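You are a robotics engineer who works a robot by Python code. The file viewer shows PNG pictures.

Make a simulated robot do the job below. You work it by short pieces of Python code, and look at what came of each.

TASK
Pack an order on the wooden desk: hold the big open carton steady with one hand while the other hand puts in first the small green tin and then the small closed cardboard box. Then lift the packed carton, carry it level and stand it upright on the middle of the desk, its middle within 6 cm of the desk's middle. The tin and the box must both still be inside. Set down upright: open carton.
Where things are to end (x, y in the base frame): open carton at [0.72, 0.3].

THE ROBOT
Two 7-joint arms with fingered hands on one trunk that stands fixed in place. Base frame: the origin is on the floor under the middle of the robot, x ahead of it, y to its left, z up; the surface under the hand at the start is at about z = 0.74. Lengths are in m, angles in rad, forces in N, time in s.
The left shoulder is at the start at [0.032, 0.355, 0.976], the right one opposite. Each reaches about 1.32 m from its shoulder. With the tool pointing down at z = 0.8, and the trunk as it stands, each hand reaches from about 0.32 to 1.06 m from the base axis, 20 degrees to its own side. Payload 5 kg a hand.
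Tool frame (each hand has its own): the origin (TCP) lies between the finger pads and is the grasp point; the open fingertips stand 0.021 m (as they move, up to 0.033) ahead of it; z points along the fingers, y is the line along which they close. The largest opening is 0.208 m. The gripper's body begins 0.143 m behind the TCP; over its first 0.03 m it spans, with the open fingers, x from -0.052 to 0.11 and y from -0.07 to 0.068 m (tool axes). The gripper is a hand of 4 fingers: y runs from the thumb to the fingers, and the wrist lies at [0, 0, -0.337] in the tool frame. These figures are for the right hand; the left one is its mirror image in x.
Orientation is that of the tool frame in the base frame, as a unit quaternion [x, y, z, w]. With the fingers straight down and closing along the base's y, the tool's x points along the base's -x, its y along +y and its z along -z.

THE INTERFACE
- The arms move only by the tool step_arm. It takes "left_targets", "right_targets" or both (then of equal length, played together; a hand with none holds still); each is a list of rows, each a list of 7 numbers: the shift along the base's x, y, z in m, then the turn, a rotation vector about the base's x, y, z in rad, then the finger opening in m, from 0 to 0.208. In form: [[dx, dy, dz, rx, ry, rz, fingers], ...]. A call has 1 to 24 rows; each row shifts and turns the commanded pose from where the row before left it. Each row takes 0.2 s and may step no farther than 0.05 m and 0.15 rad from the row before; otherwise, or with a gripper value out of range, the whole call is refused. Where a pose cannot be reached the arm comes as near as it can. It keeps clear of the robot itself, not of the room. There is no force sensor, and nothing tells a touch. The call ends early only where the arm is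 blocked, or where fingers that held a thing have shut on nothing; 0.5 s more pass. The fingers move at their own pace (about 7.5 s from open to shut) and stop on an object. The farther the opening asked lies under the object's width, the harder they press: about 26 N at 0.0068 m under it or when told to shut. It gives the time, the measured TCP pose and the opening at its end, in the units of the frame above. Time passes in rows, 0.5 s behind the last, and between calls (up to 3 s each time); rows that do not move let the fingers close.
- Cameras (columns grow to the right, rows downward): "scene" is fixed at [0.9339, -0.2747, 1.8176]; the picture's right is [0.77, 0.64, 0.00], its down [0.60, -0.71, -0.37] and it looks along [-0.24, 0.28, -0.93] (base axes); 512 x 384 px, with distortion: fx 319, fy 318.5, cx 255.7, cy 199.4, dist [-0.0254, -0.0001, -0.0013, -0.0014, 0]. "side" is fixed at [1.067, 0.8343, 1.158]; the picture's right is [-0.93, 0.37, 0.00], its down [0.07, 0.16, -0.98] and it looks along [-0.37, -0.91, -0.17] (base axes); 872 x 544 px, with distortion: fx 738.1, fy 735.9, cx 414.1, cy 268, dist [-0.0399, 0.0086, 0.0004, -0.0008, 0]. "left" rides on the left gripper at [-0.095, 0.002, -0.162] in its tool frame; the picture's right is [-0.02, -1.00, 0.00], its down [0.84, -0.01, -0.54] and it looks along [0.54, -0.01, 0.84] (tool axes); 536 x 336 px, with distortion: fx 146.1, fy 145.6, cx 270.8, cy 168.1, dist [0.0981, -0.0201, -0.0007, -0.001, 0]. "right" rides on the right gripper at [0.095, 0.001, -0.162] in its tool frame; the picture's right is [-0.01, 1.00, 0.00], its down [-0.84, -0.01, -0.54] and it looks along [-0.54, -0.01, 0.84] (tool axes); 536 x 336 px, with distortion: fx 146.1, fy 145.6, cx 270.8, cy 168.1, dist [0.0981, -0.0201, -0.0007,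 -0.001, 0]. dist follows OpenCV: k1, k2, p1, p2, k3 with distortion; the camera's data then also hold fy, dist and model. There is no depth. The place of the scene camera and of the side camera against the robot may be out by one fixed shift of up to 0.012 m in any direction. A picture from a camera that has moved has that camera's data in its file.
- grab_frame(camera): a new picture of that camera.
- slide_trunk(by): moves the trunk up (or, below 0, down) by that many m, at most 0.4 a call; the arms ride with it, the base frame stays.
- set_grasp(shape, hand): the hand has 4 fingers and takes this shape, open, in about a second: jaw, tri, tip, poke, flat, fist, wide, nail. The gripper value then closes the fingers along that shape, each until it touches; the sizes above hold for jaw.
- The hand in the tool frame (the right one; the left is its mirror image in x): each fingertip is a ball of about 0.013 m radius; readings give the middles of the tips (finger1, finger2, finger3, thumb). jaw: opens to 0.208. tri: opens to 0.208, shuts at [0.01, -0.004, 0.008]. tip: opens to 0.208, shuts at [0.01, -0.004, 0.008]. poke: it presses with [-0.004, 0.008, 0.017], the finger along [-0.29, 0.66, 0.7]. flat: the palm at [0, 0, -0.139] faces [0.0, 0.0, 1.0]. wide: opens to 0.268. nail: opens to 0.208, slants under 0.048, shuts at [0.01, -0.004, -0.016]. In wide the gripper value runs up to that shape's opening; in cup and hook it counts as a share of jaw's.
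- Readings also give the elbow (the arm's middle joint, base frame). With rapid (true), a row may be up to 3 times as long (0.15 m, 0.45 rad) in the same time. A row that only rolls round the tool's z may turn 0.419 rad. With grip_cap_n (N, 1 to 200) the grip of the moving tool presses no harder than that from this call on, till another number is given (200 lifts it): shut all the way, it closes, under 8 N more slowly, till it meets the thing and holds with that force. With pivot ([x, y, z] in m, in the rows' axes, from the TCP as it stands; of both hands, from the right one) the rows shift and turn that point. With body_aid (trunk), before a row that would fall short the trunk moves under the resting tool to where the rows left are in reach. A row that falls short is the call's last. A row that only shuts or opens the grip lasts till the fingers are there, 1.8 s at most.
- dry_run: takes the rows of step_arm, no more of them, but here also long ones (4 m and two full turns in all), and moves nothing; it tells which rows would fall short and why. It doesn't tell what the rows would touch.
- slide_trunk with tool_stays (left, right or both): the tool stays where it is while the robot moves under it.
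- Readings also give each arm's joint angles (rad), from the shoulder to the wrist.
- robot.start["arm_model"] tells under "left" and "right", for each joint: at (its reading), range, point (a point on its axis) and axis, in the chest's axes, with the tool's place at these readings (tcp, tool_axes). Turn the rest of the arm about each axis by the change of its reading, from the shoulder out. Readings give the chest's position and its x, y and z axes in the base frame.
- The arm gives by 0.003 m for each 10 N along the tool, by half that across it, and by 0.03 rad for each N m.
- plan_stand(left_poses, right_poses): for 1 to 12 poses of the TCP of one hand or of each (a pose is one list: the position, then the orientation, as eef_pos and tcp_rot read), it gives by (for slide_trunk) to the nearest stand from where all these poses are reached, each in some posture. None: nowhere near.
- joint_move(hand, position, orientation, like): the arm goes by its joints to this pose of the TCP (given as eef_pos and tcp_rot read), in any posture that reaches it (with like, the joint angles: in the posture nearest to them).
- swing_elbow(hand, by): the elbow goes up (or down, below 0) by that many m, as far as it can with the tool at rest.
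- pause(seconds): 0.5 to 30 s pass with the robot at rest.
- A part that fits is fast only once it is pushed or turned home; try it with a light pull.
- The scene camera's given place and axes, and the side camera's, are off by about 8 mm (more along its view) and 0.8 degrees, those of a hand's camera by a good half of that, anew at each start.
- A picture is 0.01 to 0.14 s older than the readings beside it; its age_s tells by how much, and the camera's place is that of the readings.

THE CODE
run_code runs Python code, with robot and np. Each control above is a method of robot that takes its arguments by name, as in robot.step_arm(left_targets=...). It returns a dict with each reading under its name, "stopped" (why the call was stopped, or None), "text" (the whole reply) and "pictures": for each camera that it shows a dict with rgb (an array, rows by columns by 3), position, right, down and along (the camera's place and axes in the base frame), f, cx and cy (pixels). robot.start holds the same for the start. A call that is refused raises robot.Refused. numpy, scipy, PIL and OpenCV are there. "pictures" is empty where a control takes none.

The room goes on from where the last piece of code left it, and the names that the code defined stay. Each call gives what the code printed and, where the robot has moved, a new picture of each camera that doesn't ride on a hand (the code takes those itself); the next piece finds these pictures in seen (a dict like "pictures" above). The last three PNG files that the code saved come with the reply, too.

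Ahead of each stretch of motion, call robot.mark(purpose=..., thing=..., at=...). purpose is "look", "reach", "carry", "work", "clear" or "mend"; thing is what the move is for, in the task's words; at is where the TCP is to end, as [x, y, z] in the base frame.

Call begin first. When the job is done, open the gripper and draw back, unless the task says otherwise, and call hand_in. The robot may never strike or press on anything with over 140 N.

Request:
begin()

```text
The code runs in /workdir/runs/start0.
clock: 0.0
left_eef_pos: [0.418, 0.2085, 1.1644]
left_tcp_rot: [-0.037, 0.999, 0.0, 0.0]
left_gripper_width: 0.2078
left_shape: jaw
left_fingertips: [[-0.0288, 0.1177, 0.0079], [0.0291, 0.1173, 0.0085], [0.0291, -0.1167, 0.0074], [-0.03, -0.1166, 0.008]]
left_joint angles: [2.354, 0.611, -1.309, 1.796, -0.749, 2.011, -0.03]
left_elbow: [0.3505, 0.6172, 1.2756]
right_eef_pos: [0.5486, -0.1577, 1.1251]
right_tcp_rot: [-0.037, 0.999, 0.0, 0.0]
right_gripper_width: 0.2079
right_shape: jaw
right_fingertips: [[0.0288, 0.1162, 0.0088], [-0.0288, 0.1159, 0.0093], [-0.0286, -0.1161, 0.009], [0.0288, -0.117, 0.0071]]
right_joint angles: [2.421, 0.489, -1.641, 1.602, -0.838, 1.843, 2.686]
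right_elbow: [0.3589, -0.5623, 1.3114]
trunk travel left (down, up): [-0.354, 0.267]
chest position: [0.0112, -0.0001, 0.9755]
chest axes: [[0.9989, 0.0, -0.0459], [0.0, 1.0, 0.0], [0.0459, 0.0, 0.9989]]
at 0 s; pictures: scene, side
```

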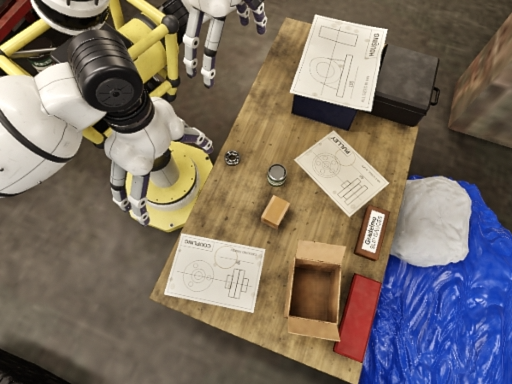

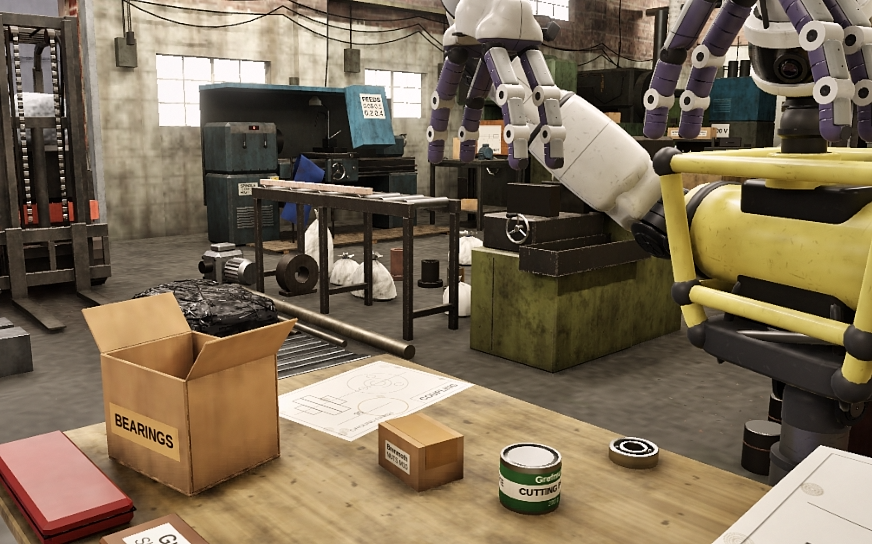

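```python
from PIL import Image
import cv2, json
print(robot.start.keys())
print(json.dumps(robot.start["arm_model"],default=lambda o: np.asarray(o).tolist()))
P={}
for c in ["scene","side","left","right"]:
    r=robot.grab_frame(camera=c)
    p=r["pictures"][c]; P[c]=p
    print(c,{k:v for k,v in p.items() if k!="rgb"})
def save(p,name,s=2,box=None):
    im=Image.fromarray(np.asarray(p["rgb"]).astype(np.uint8))
    if box: im=im.crop(box)
    im=im.resize((int(im.width*s),int(im.height*s)),Image.BICUBIC); im.save(name)
save(P["scene"],"scene0.png",3)
save(P["left"],"left0.png",2)
save(P["right"],"right0.png",2)
```

```text
dict_keys(['stopped', 'text', 'clock', 'left_eef_pos', 'left_tcp_rot', 'left_gripper_width', 'left_shape', 'left_fingertips', 'left_joint angles', 'left_elbow', 'right_eef_pos', 'right_tcp_rot', 'right_gripper_width', 'right_shape', 'right_fingertips', 'right_joint angles', 'right_elbow', 'trunk travel left (down, up)', 'chest position', 'chest axes', 'pictures', 'arm_model'])
{"left": {"at": [2.35375, 0.61017, -1.3097, 1.79664, -0.74875, 2.00992, -0.0288], "range": [[-1.15192, 2.96706], [-0.40143, 2.56563], [-2.56563, 2.56563], [0.03491, 2.51327], [-2.86234, 2.86234], [-2.00713, 2.00713], [-3.00197, 3.00197]], "point": [[0.02, 0.2686, 0.0], [0.02, 0.3553, 0.0], [0.1088, 0.4429, 0.0884], [0.3239, 0.6179, 0.3159], [0.358, 0.4966, 0.4062], [0.382, 0.2088, 0.5436], [0.3845, 0.2087, 0.4887]], "axis": [[0.0, -1.0, 0.0], [-0.7053, 0.0, 0.7089], [-0.5809, -0.5731, -0.578], [0.7863, -0.2115, -0.5805], [-0.075, 0.8999, -0.4295], [0.9935, 0.1046, 0.0457], [-0.046, 0.0005, 0.9989]], "slides": [false, false, false, false, false, false, false], "tcp": [0.3975, 0.2086, 0.2068], "tool_axes": [[-0.9961, -0.0759, -0.0458], [-0.0758, 0.9971, -0.004], [0.046, -0.0005,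 -0.9989]]}, "right": {"at": [2.42007, 0.48904, -1.64078, 1.60134, -0.83846, 1.84324, 2.68624], "range": [[-1.15192, 2.96706], [-0.40143, 2.56563], [-2.56563, 2.56563], [0.03491, 2.51327], [-2.86234, 2.86234], [-2.00713, 2.00713], [-3.00197, 3.00197]], "point": [[0.02, -0.2686, 0.0], [0.02, -0.3553, 0.0], [0.1092, -0.4271, 0.1013], [0.3306, -0.562, 0.3491], [0.4045, -0.4437, 0.4171], [0.5145, -0.1576, 0.5083], [0.5171, -0.1576, 0.4533]], "axis": [[0.0, -1.0, 0.0], [0.7508, 0.0, -0.6605], [0.5831, -0.4697, 0.6628], [-0.7273, 0.0617, 0.6835], [0.344, 0.8946, 0.2852], [-0.9279, 0.3704, -0.0426], [0.0459, 0.0001, -0.9989]], "slides": [false, false, false, false, false, false, false], "tcp": [0.53, -0.1576, 0.1715], "tool_axes": [[-0.9961, -0.0758, -0.0458], [-0.0757, 0.9971, -0.0034], [0.0459, 0.0001, -0.9989]]}}
scene {'position': array([ 0.9339, -0.2747,  1.8176]), 'right': array([0.7656, 0.6433, 0.    ]), 'down': array([ 0.5972, -0.7107, -0.3719]), 'along': array([-0.2392,  0.2847, -0.9283]), 'f': 319.0, 'cx': 255.7, 'cy': 199.4, 'fy': 318.5, 'dist': array([-0.0254, -0.0001, -0.0013, -0.0014,  0.    ]), 'model': 'radial', 'age_s': 0.043}
side {'position': array([1.067 , 0.8343, 1.158 ]), 'right': array([-0.9272,  0.3747,  0.    ]), 'down': array([ 0.065 ,  0.1609, -0.9848]), 'along': array([-0.369 , -0.9131, -0.1735]), 'f': 738.1, 'cx': 414.1, 'cy': 268.0, 'fy': 735.9, 'dist': array([-0.0399,  0.0086,  0.0004, -0.0008,  0.    ]), 'model': 'radial', 'age_s': 0.079}
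left {'position': array([0.5133, 0.2181, 1.328 ]), 'right': array([ 0.0908, -0.9959,  0.001 ]), 'down': array([-0.8389, -0.076 ,  0.5389]), 'along': array([-0.5366, -0.0498, -0.8423]), 'f': 146.1, 'cx': 270.8, 'cy': 168.1, 'fy': 145.6, 'dist': array([ 0.0981, -0.0201, -0.0007, -0.001 ,  0.    ]), 'model': 'radial', 'age_s': 0.02}
right {'position': array([ 0.4554, -0.1642,  1.2848]), 'right': array([-6.110e-02,  9.981e-01, -9.000e-04]), 'down': array([0.841 , 0.0519, 0.5386]), 'along': array([ 0.5376,  0.0321, -0.8426]), 'f': 146.1, 'cx': 270.8, 'cy': 168.1, 'fy': 145.6, 'dist': array([ 0.0981, -0.0201, -0.0007, -0.001 ,  0.    ]), 'model': 'radial', 'age_s': 0.029}
at 0 s; pictures: scene0.png, left0.png, right0.png
```

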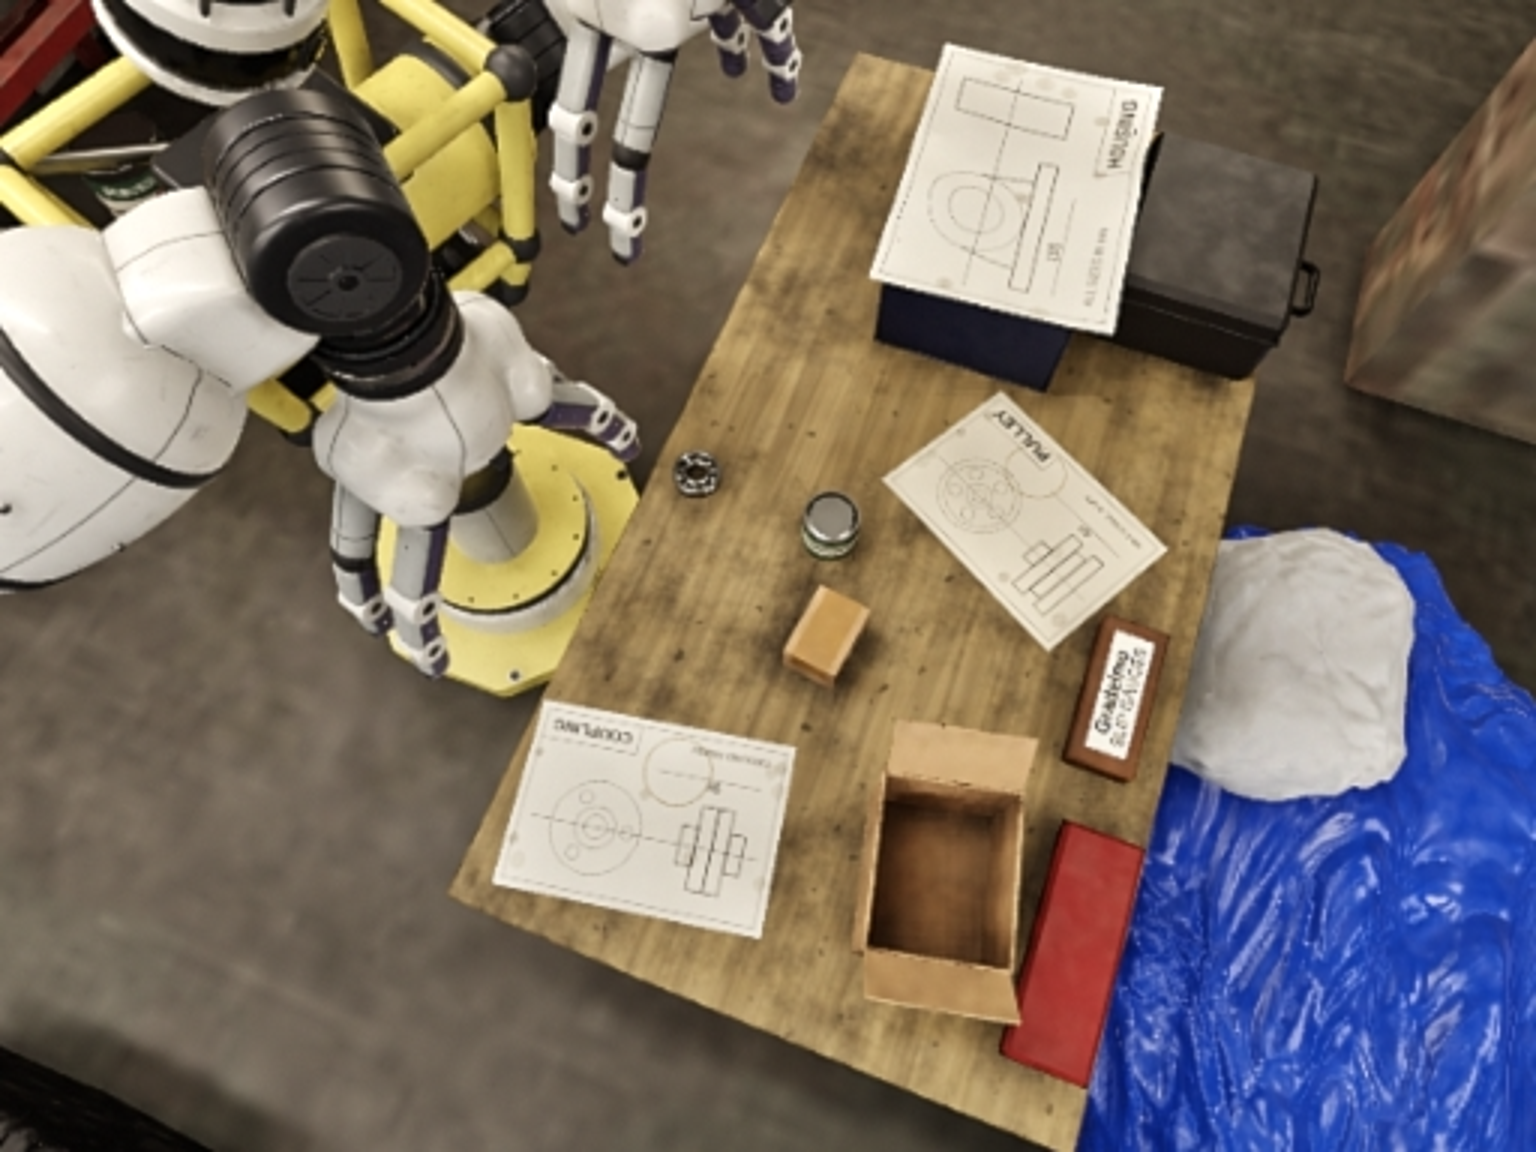

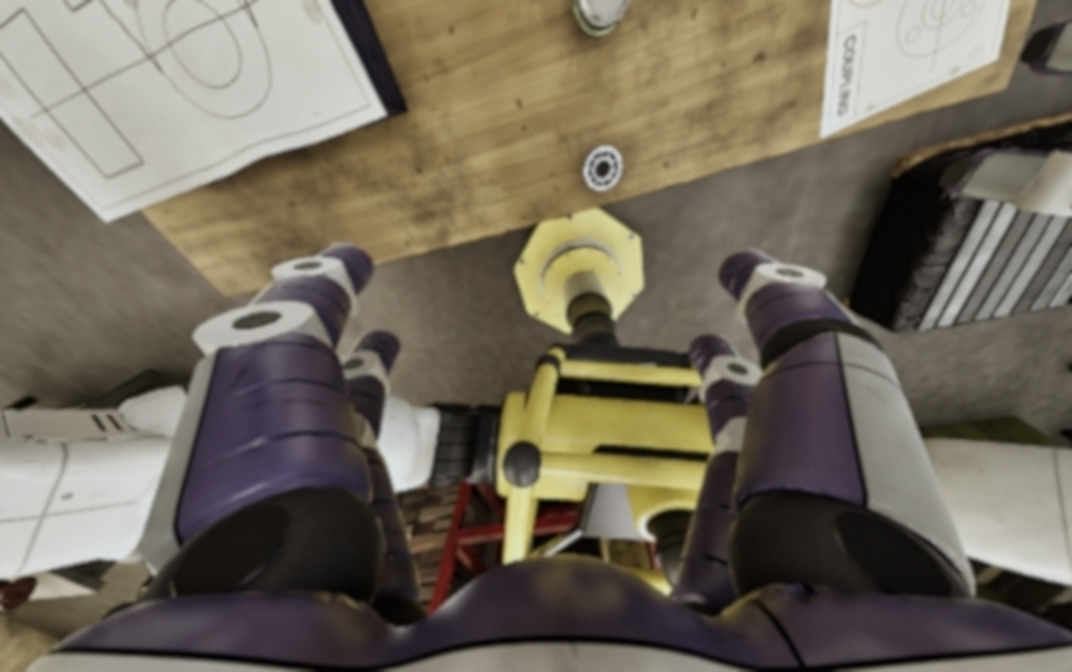

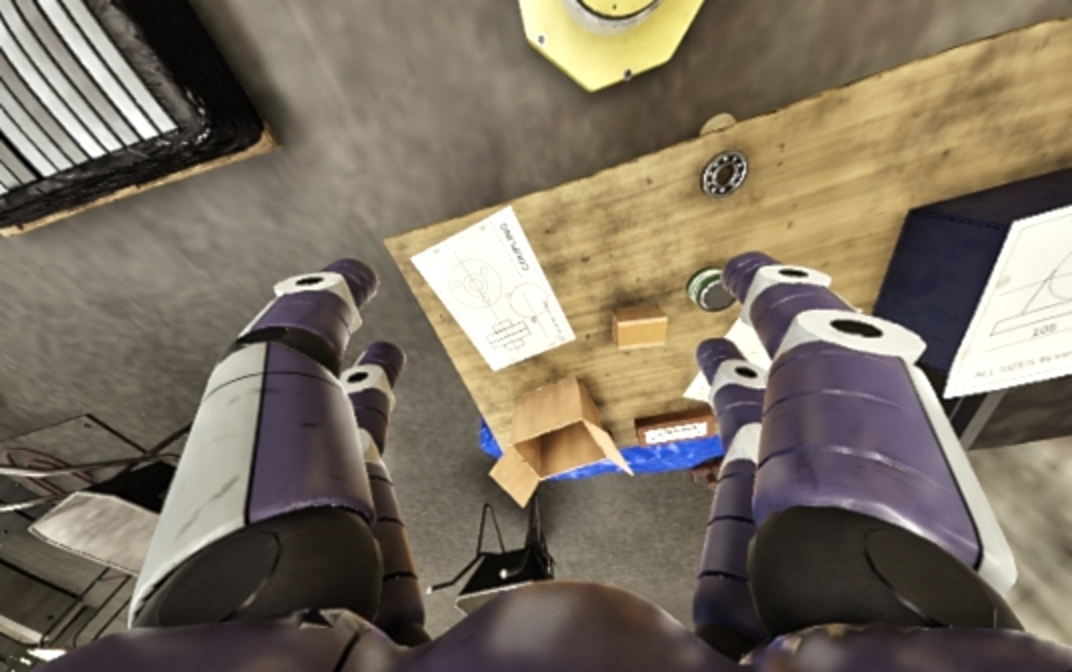

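```python
from PIL import ImageDraw
def crop(p,name,box,s,step=10,pts=None):
    im=Image.fromarray(np.asarray(p["rgb"]).astype(np.uint8)).crop(box)
    im=im.resize((int(im.width*s),int(im.height*s)),Image.BICUBIC)
    d=ImageDraw.Draw(im)
    x0,y0,x1,y1=box
    for x in range((x0//step+1)*step,x1,step):
        X=(x-x0+0.5)*s; d.line([(X,0),(X,8)],fill=(0,255,255)); d.text((X+2,8),str(x),fill=(0,255,255))
    for y in range((y0//step+1)*step,y1,step):
        Y=(y-y0+0.5)*s; d.line([(0,Y),(8,Y)],fill=(0,255,255)); d.text((10,Y-5),str(y),fill=(0,255,255))
    if pts is not None:
        for (u,v) in pts:
            X=(u-x0+0.5)*s;Y=(v-y0+0.5)*s
            d.ellipse([X-3,Y-3,X+3,Y+3],outline=(255,0,255))
    im.save(name)
crop(P["scene"],"a.png",(250,225,390,365),8)
crop(P["side"],"b.png",(60,275,320,510),4.5,20)
crop(P["side"],"c.png",(360,400,680,530),4.5,20)
```

```text
at 0 s; pictures: a.png, b.png, c.png
```

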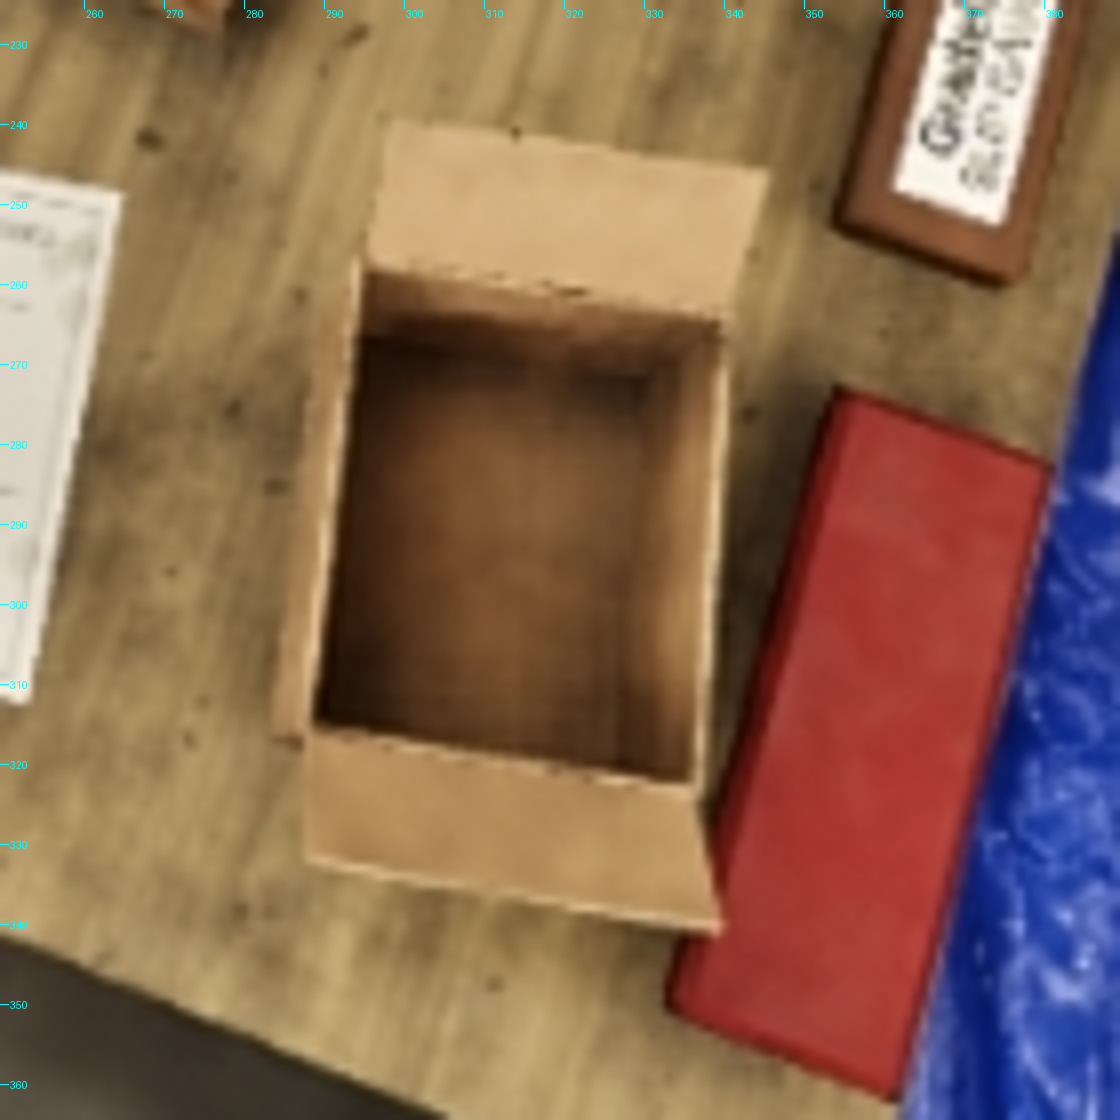

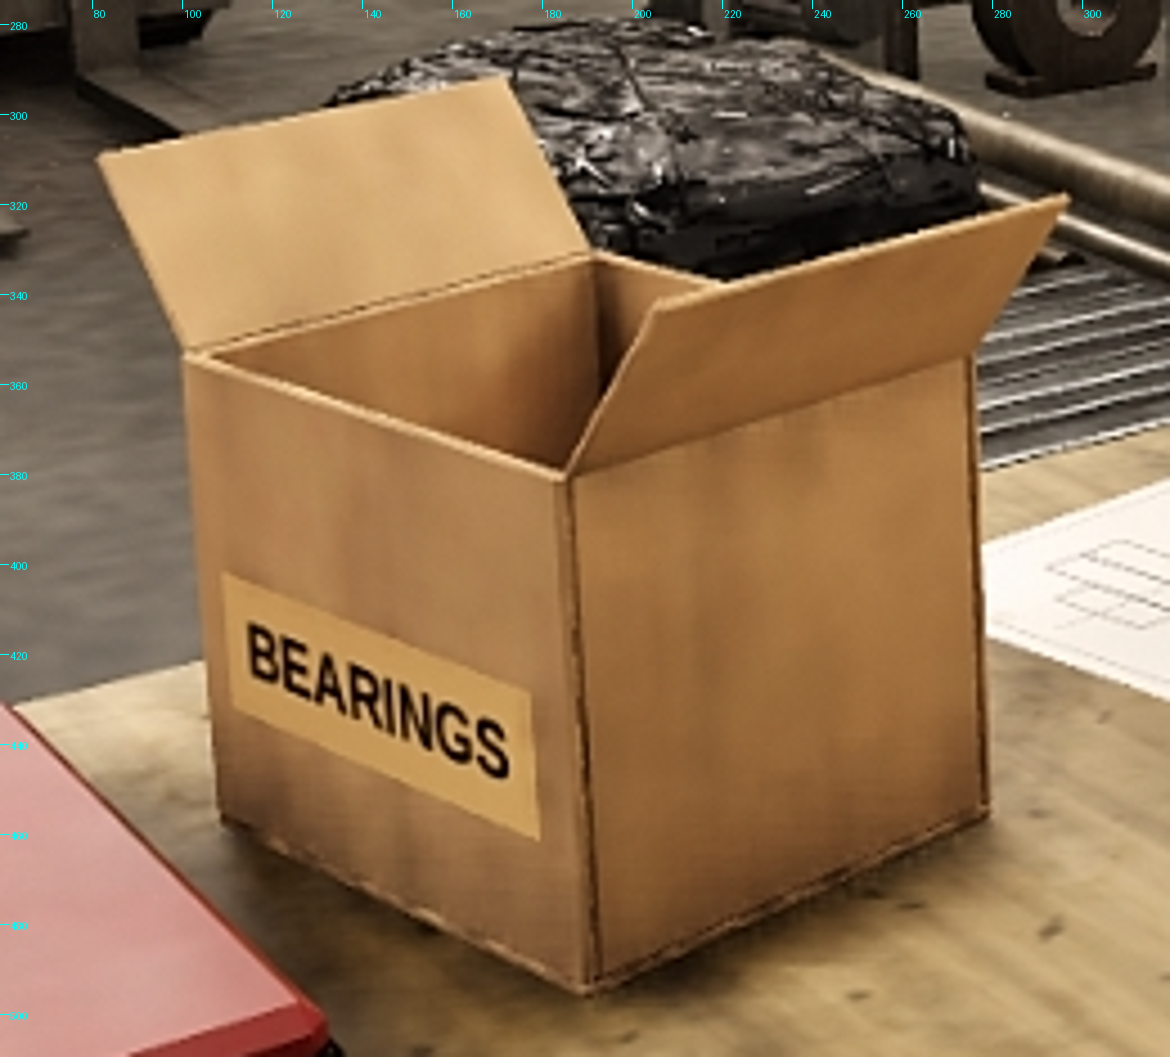

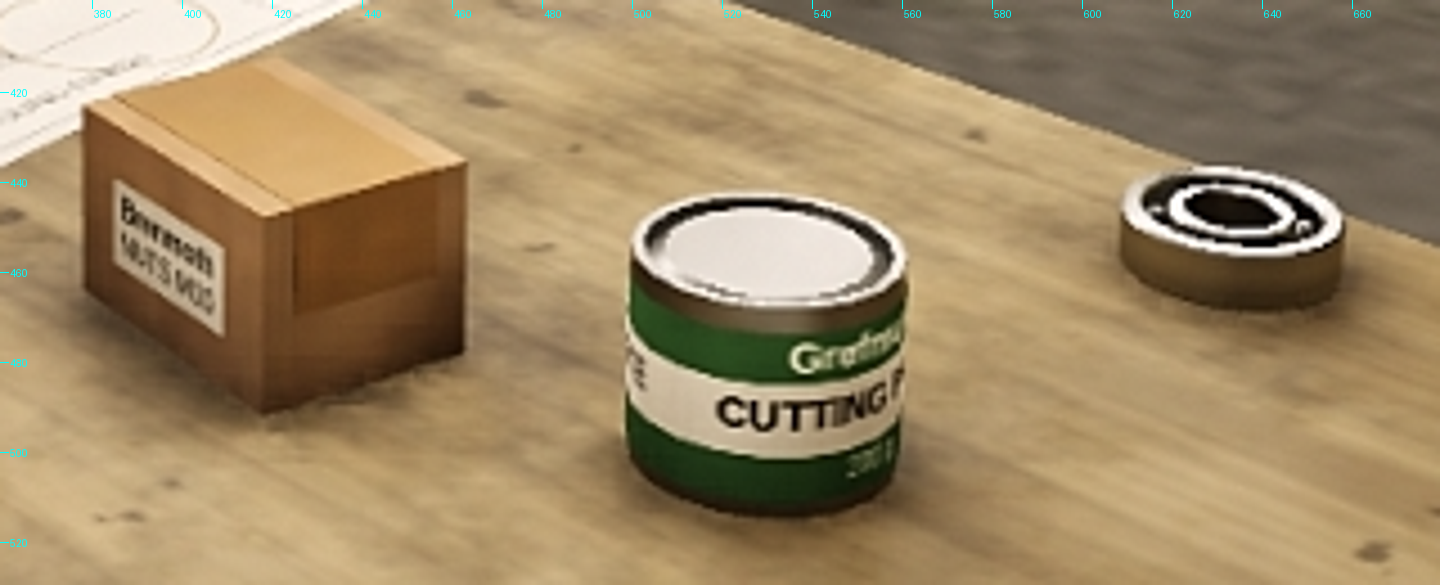

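```python
crop(P["scene"],"a.png",(215,135,325,245),10)
crop(P["right"],"b.png",(180,60,400,270),5.5)
crop(P["left"],"c.png",(180,0,536,130),4)
```

```text
at 0 s; pictures: a.png, b.png, c.png
```

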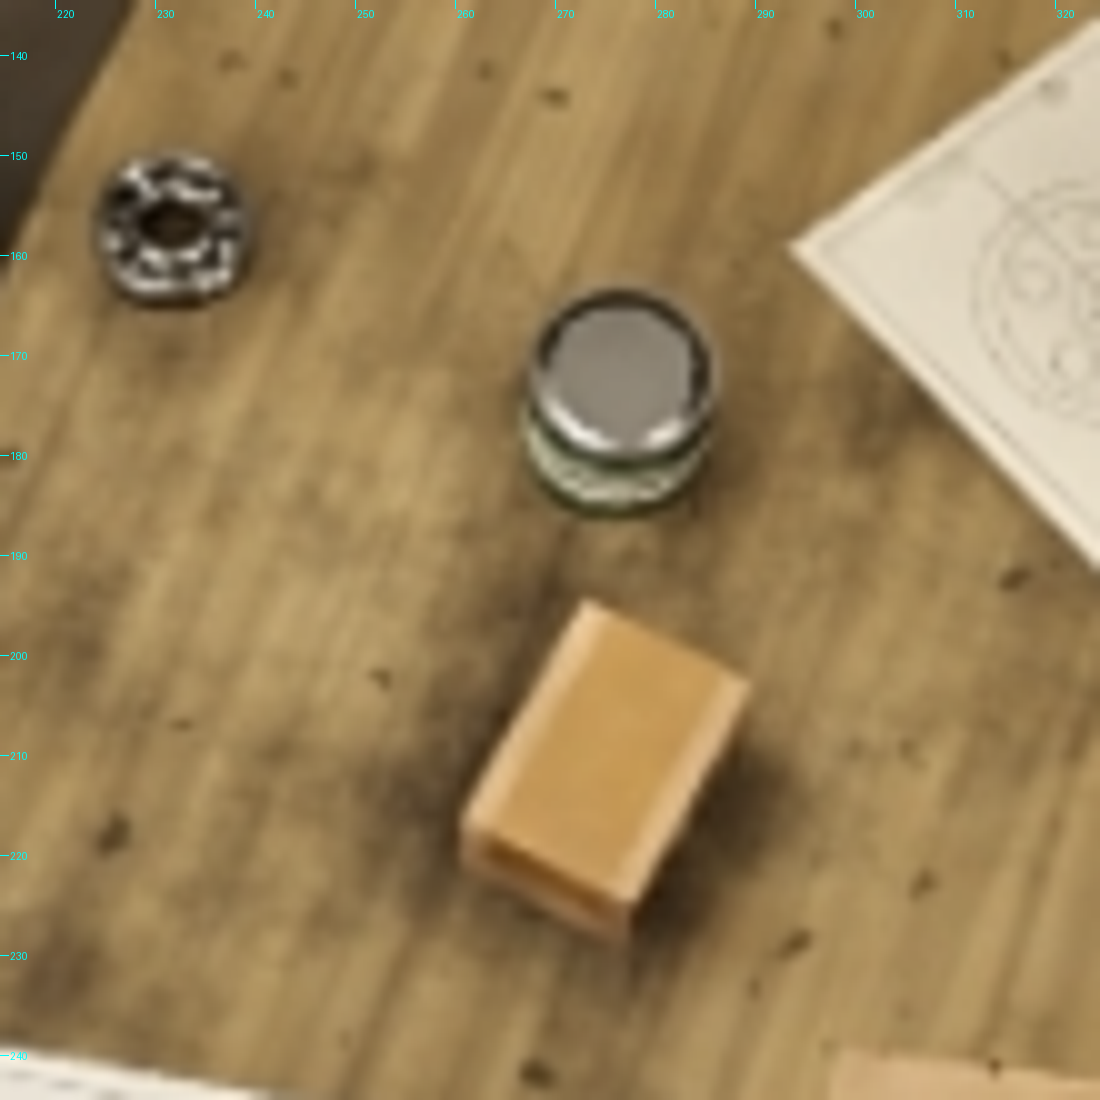

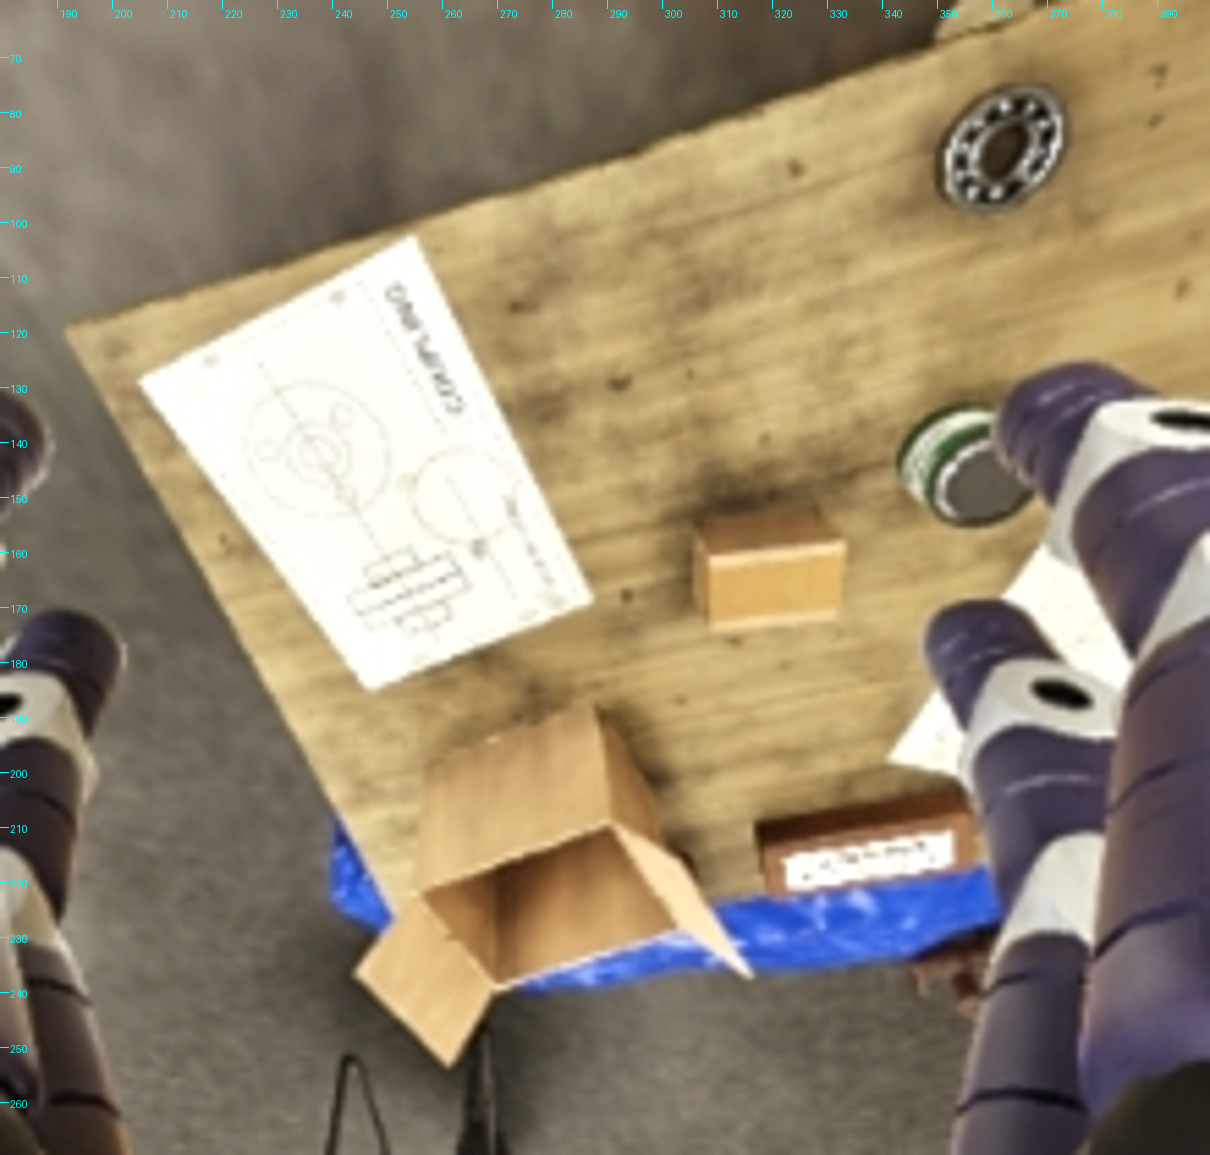

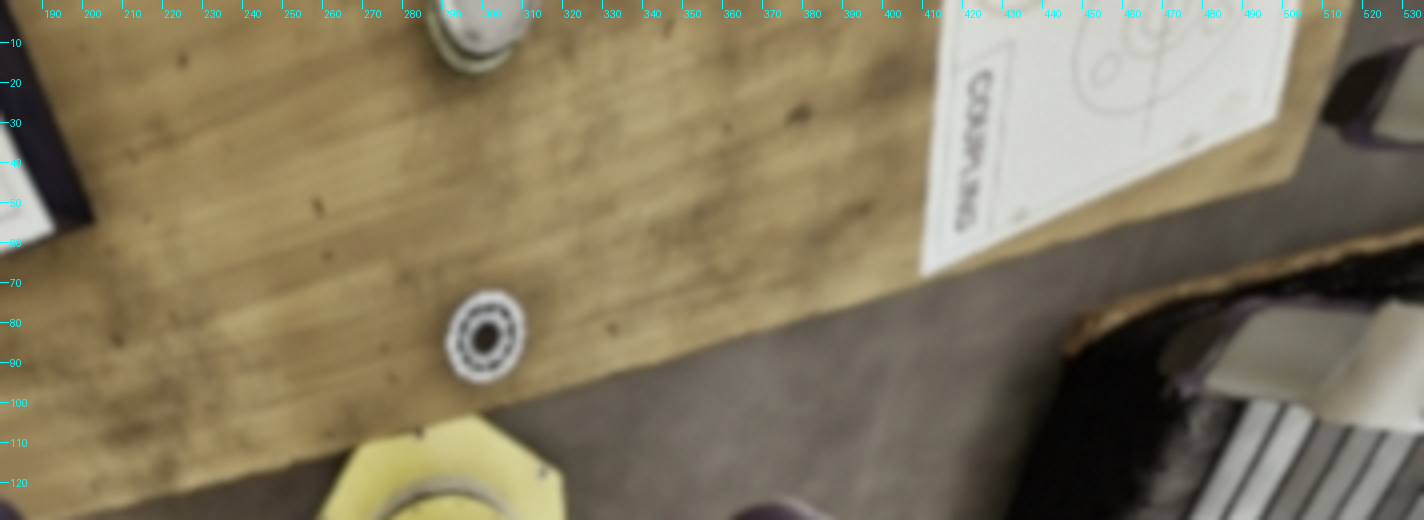

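```python
from scipy.spatial.transform import Rotation as Rot
from scipy.optimize import least_squares
np.set_printoptions(precision=4,suppress=True,linewidth=150)
def camR(p):
    R=np.array([p["right"],p["down"],p["along"]],float); U,_,V=np.linalg.svd(R); return U@V
def proj(p,X,corr=None):
    R=camR(p); t=np.array(p["position"],float)
    X=np.atleast_2d(X).astype(float)
    Y=(X-t)@R.T
    if corr is not None: Y=Rot.from_rotvec(corr[3:]).apply(Y-corr[:3])
    x=Y[:,0]/Y[:,2];y=Y[:,1]/Y[:,2];k1,k2,p1,p2,k3=p["dist"];r2=x*x+y*y
    d=1+k1*r2+k2*r2*r2
    xd=x*d+2*p1*x*y+p2*(r2+2*x*x); yd=y*d+p1*(r2+2*y*y)+2*p2*x*y
    return np.c_[p["f"]*xd+p["cx"],p["fy"]*yd+p["cy"]]
def ray(p,uv,corr=None):
    K=np.array([[p["f"],0,p["cx"]],[0,p["fy"],p["cy"]],[0,0,1]])
    n=cv2.undistortPointsIter(np.array([[uv]],float),K,np.array(p["dist"],float),None,None,(3,100,1e-9))[0,0]
    d=np.array([n[0],n[1],1.]);o=np.zeros(3)
    if corr is not None: d=Rot.from_rotvec(corr[3:]).inv().apply(d); o=corr[:3]
    R=camR(p); return np.array(p["position"])+R.T@o, R.T@d/np.linalg.norm(d)
def onz(p,uv,z,corr=None):
    o,d=ray(p,uv,corr); return o+d*(z-o[2])/d[2]
def cv(x0,y0,s): return lambda X,Y:(x0+X/s-0.5,y0+Y/s-0.5)
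s1=cv(250,225,8);s2=cv(215,135,10);s3=cv(0,0,3);d1=cv(60,275,4.5);d2=cv(360,400,4.5);d3=cv(0,0,1);r1=cv(180,60,5.5);l1=cv(180,0,4)
obs={
"A":dict(scene=s1(358,262),side=d1(975,352),right=r1(613,822)),
"B":dict(scene=s1(733,318),side=d1(565,480),right=r1(680,930)),
"C":dict(scene=s1(702,790),side=d1(184,355),right=r1(495,990)),
"D":dict(scene=s1(305,728),side=d1(594,250),right=r1(420,893)),
"Af":dict(scene=s1(390,120),side=d1(1066,198)),
"Bf":dict(scene=s1(768,170),side=d1(657,303),right=r1(752,978)),
"Cf":dict(scene=s1(722,932),side=d1(99,158),right=r1(449,1067)),
"Df":dict(scene=s1(305,858),side=d1(503,76),right=r1(355,972)),
"A0":dict(side=d1(990,812),right=r1(594,702)),
"D0":dict(scene=s1(275,738),right=r1(425,768)),
"b1":dict(scene=s2(587,598),side=d2(467,161),right=r1(846,539)),
"b2":dict(scene=s2(750,683),side=d2(265,217),right=r1(838,621)),
"b3":dict(scene=s2(630,905),side=d2(82,107),right=r1(709,631)),
"b4":dict(scene=s2(462,820),side=d2(272,57),right=r1(706,546)),
"tin":dict(scene=s2(623,372),side=d2(769,250)),
"brg":dict(scene=s2(172,223),side=d2(1232,211),right=r1(1003,150),left=l1(486,337)),
"p1":dict(scene=s3(545,700),right=r1(414,235),left=l1(921,276),side=d3(474.5,385)),
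"p2":dict(scene=s3(797,747),right=r1(594,601),side=d3(350,441.5)),
"p3":dict(scene=s3(760,938),right=r1(371,690)),
"p4":dict(scene=s3(493,882),right=r1(138,382),left=l1(1276,118),side=d3(379,361)),
"k1":dict(scene=s3(450,892),right=r1(66,328),left=l1(1292,177)),
}
cams=["scene","side","right","left"];names=list(obs)
def tri(o,C=None,PP=None):
    A=np.zeros((3,3));b=np.zeros(3)
    for c,uv in o.items():
        oo,d=ray((PP or P)[c],uv,None if C is None else C[c]);M=np.eye(3)-np.outer(d,d);A+=M;b+=M@oo
    return np.linalg.solve(A,b)
X0=np.array([tri(obs[n]) for n in names])
def res(v):
    C={c:v[6*i:6*i+6] for i,c in enumerate(cams)};X=v[24:].reshape(-1,3);r=[]
    for n,x in zip(names,X):
        for c,uv in obs[n].items(): r+=list((proj(P[c],x,C[c])[0]-uv)/0.5)
    for c in cams:
        k=1 if c in("scene","side") else 0.5
        r+=list(C[c][:3]/(0.008*k))+list(C[c][3:]/(0.01*k))
    zs=[X[names.index(n)][2] for n in ["A0","D0","p1","p2","p3","p4","k1"]]
    r+=list((np.array(zs)-np.mean(zs))/0.001)
    zs=[X[names.index(n)][2] for n in "ABCD"]
    r+=list((np.array(zs)-np.mean(zs))/0.001)
    return np.array(r)
s=least_squares(res,np.r_[np.zeros(24),X0.ravel()])
C={c:s.x[6*i:6*i+6] for i,c in enumerate(cams)};XX=dict(zip(names,s.x[24:].reshape(-1,3)))
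print(s.cost,len(s.fun));print(C)
for n,x0 in zip(names,X0): print(n,XX[n],x0,[np.round(proj(P[c],XX[n],C[c])[0]-uv,1) for c,uv in obs[n].items()])
for a,b in ["AB","BC","CD","DA",("b1","b2"),("b2","b3"),("b3","b4"),("b4","b1")]:
    d=XX[b]-XX[a];print(a,b,np.linalg.norm(d),np.degrees(np.arctan2(d[1],d[0])))
zt=XX["p1"][2]
for n,uv in dict(k2=(860,53),k4=(1075,1152),ke=(1255,380),pu1=(883,480),pu2=(1001,391),pu3=(1167,548),pu4=(1048,651),blue1=(876,338),blue2=(1045,392),blk=(1250,380),sl1=(1063,760),sl2=(1130,783),red1=(1062,822),red2=(1000,1052)).items():
    print(n,onz(P["scene"],s3(*uv),zt,C["scene"]))
```

```text
29.111331033705426 157
{'scene': array([ 0.002 , -0.0006,  0.0011,  0.0051,  0.004 ,  0.0024]), 'side': array([-0.0086,  0.007 ,  0.0042,  0.0053, -0.0032,  0.0014]), 'right': array([-0.0003,  0.0036, -0.0004, -0.0055, -0.0017, -0.0019]), 'left': array([-0.0015,  0.0038,  0.0026,  0.0044,  0.0015,  0.0025])}
A [ 0.8985 -0.058   0.8814] [ 0.8949 -0.0585  0.89  ] [array([-0. , -0.6]), array([-0.3, -0.3]), array([-0.2, -0.4])]
B [1.0149 0.0127 0.8814] [1.012  0.011  0.8892] [array([-0.7, -0.6]), array([-0.4, -0.3]), array([ 0.5, -0.3])]
C [ 1.1029 -0.1288  0.8826] [ 1.0983 -0.1292  0.8913] [array([-0. ,  0.4]), array([0.1, 0.2]), array([0.4, 0. ])]
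D [ 0.9862 -0.1987  0.883 ] [ 0.9812 -0.1965  0.892 ] [array([ 0.5, -0.1]), array([0.3, 0.5]), array([-1. ,  0.4])]
Af [ 0.8792 -0.0233  0.9316] [ 0.8765 -0.0222  0.9431] [array([0., 0.]), array([ 0., -0.])]
Bf [0.9937 0.0479 0.9335] [0.9891 0.0468 0.941 ] [array([0.4, 0.3]), array([ 0.2, -0. ]), array([-0.1, -0. ])]
Cf [ 1.1225 -0.1662  0.9322] [ 1.1184 -0.1657  0.9412] [array([-0.2, -0.3]), array([-0.2, -0.1]), array([-0.2, -0.4])]
Df [ 1.0077 -0.2353  0.9328] [ 1.003  -0.2345  0.9415] [array([0. , 0.3]), array([0.2, 0.1]), array([0.2, 0.2])]
A0 [ 0.8987 -0.0574  0.7442] [ 0.8938 -0.0593  0.7551] [array([-0.1,  0.1]), array([-0.1, -0.8])]
D0 [ 0.9868 -0.2002  0.7437] [ 0.9835 -0.1992  0.7527] [array([0. , 0.3]), array([ 0.4, -0.5])]
b1 [0.707  0.0855 0.7976] [0.7034 0.0849 0.8058] [array([-0. ,  0.2]), array([0.1, 0. ]), array([-0. ,  0.2])]
b2 [0.7702 0.0981 0.7977] [0.7668 0.097  0.8065] [array([0.4, 0. ]), array([-0. , -0.1]), array([-0. , -0.5])]
b3 [0.788  0.0094 0.7963] [0.7841 0.0089 0.8053] [array([0.1, 0.2]), array([ 0.1, -0. ]), array([-0.,  0.])]
b4 [ 0.7244 -0.0057  0.7959] [ 0.7196 -0.0053  0.8034] [array([-0.6,  0.3]), array([0.4, 0.2]), array([-0.1,  1.6])]
tin [0.661  0.1623 0.7969] [0.6597 0.1654 0.8078] [array([-0. , -0.1]), array([-0.,  0.])]
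brg [0.4813 0.1176 0.7583] [0.483  0.1173 0.7677] [array([-0.1, -0.1]), array([-0.4,  0.1]), array([ 0.5, -0.1]), array([-0.1,  0.3])]
p1 [ 0.5414 -0.213   0.7428] [ 0.5424 -0.2093  0.7553] [array([ 0.3, -0.3]), array([-0.1,  0. ]), array([0.2, 0. ]), array([ 0.1, -0.2])]
p2 [ 0.801  -0.0687  0.7433] [ 0.7969 -0.0684  0.7531] [array([0.1, 0.3]), array([0. , 0.2]), array([ 0.2, -0. ])]
p3 [ 0.902  -0.2515  0.7433] [ 0.8998 -0.249   0.7469] [array([ 0.2, -0.2]), array([-0.4, -0. ])]
p4 [ 0.6442 -0.3959  0.7431] [ 0.6439 -0.3893  0.7569] [array([0.1, 0.1]), array([ 0. , -0.2]), array([-0. , -0.1]), array([ 0. , -0.2])]
k1 [ 0.6148 -0.4341  0.7433] [ 0.6156 -0.4286  0.7521] [array([-0.4, -0.1]), array([0. , 0.4]), array([-0.1,  0. ])]
A B 0.1362028836207243 31.26946298581024
B C 0.16660634164493981 -58.09212177367082
C D 0.13610534611845865 -149.06469632133366
D A 0.16581726866617688 121.94566758181035
b1 b2 0.06447885162430521 11.328532298094405
b2 b3 0.09055375824347485 -78.6751214865527
b3 b4 0.06537342160357543 -166.67950899390385
b4 b1 0.09283588699822831 100.79812034338363
k2 [0.1712 0.848  0.7428]
k4 [ 1.2732 -0.2055  0.7428]
ke [0.9519 0.7101 0.7428]
pu1 [0.6639 0.2675 0.7428]
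pu2 [0.7016 0.4742 0.7428]
pu3 [0.9913 0.4197 0.7428]
pu4 [0.9538 0.2124 0.7428]
blue1 [0.5233 0.4341 0.7428]
blue2 [0.7471 0.5108 0.7428]
blk [0.9467 0.7056 0.7428]
sl1 [1.0408 0.115  0.7428]
sl2 [1.1137 0.1419 0.7428]
red1 [1.0791 0.0562 0.7428]
red2 [ 1.1623 -0.1788  0.7428]
at 0 s; pictures: none, as the robot has not moved
```

```python
crop(P["side"],"a.png",(410,0,600,180),6,20)
crop(P["scene"],"b.png",(90,0,280,235),5,20)
crop(P["side"],"c.png",(630,0,872,150),5,20)
def frame(z,y):
    z=np.array(z,float);z/=np.linalg.norm(z);y=np.array(y,float);y-=z*(y@z);y/=np.linalg.norm(y)
    return Rot.from_matrix(np.c_[np.cross(y,z),y,z])
cc=np.mean([XX[k] for k in "ABCD"],0);print(cc)
a=np.radians(31.6);V=np.array([np.cos(a),np.sin(a),0]);U=np.array([-np.sin(a),np.cos(a),0]);Z=np.array([0,0,1.])
for tilt in [0,5,10,15,20,25]:
    t=np.radians(tilt);d=np.array([np.cos(np.radians(-25)),np.sin(np.radians(-25)),0])
    R=frame(-Z*np.cos(t)+d*np.sin(t),U)
    for z in (0.79,0.98):
        r=robot.plan_stand(left_poses=[[cc[0],cc[1],z]+list(R.as_quat())])
        print(tilt,z,r["text"])
```

```text
[ 1.0006 -0.0932  0.8821]
0 0.79 by: None
0 0.98 by: None
5 0.79 by: None
5 0.98 by: None
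10 0.79 by: None
10 0.98 by: None
15 0.79 by: None
15 0.98 by: None
20 0.79 by: None
20 0.98 by: None
25 0.79 by: 0.0
25 0.98 by: None
at 0 s; pictures: scene, side, a.png, b.png, c.png
```

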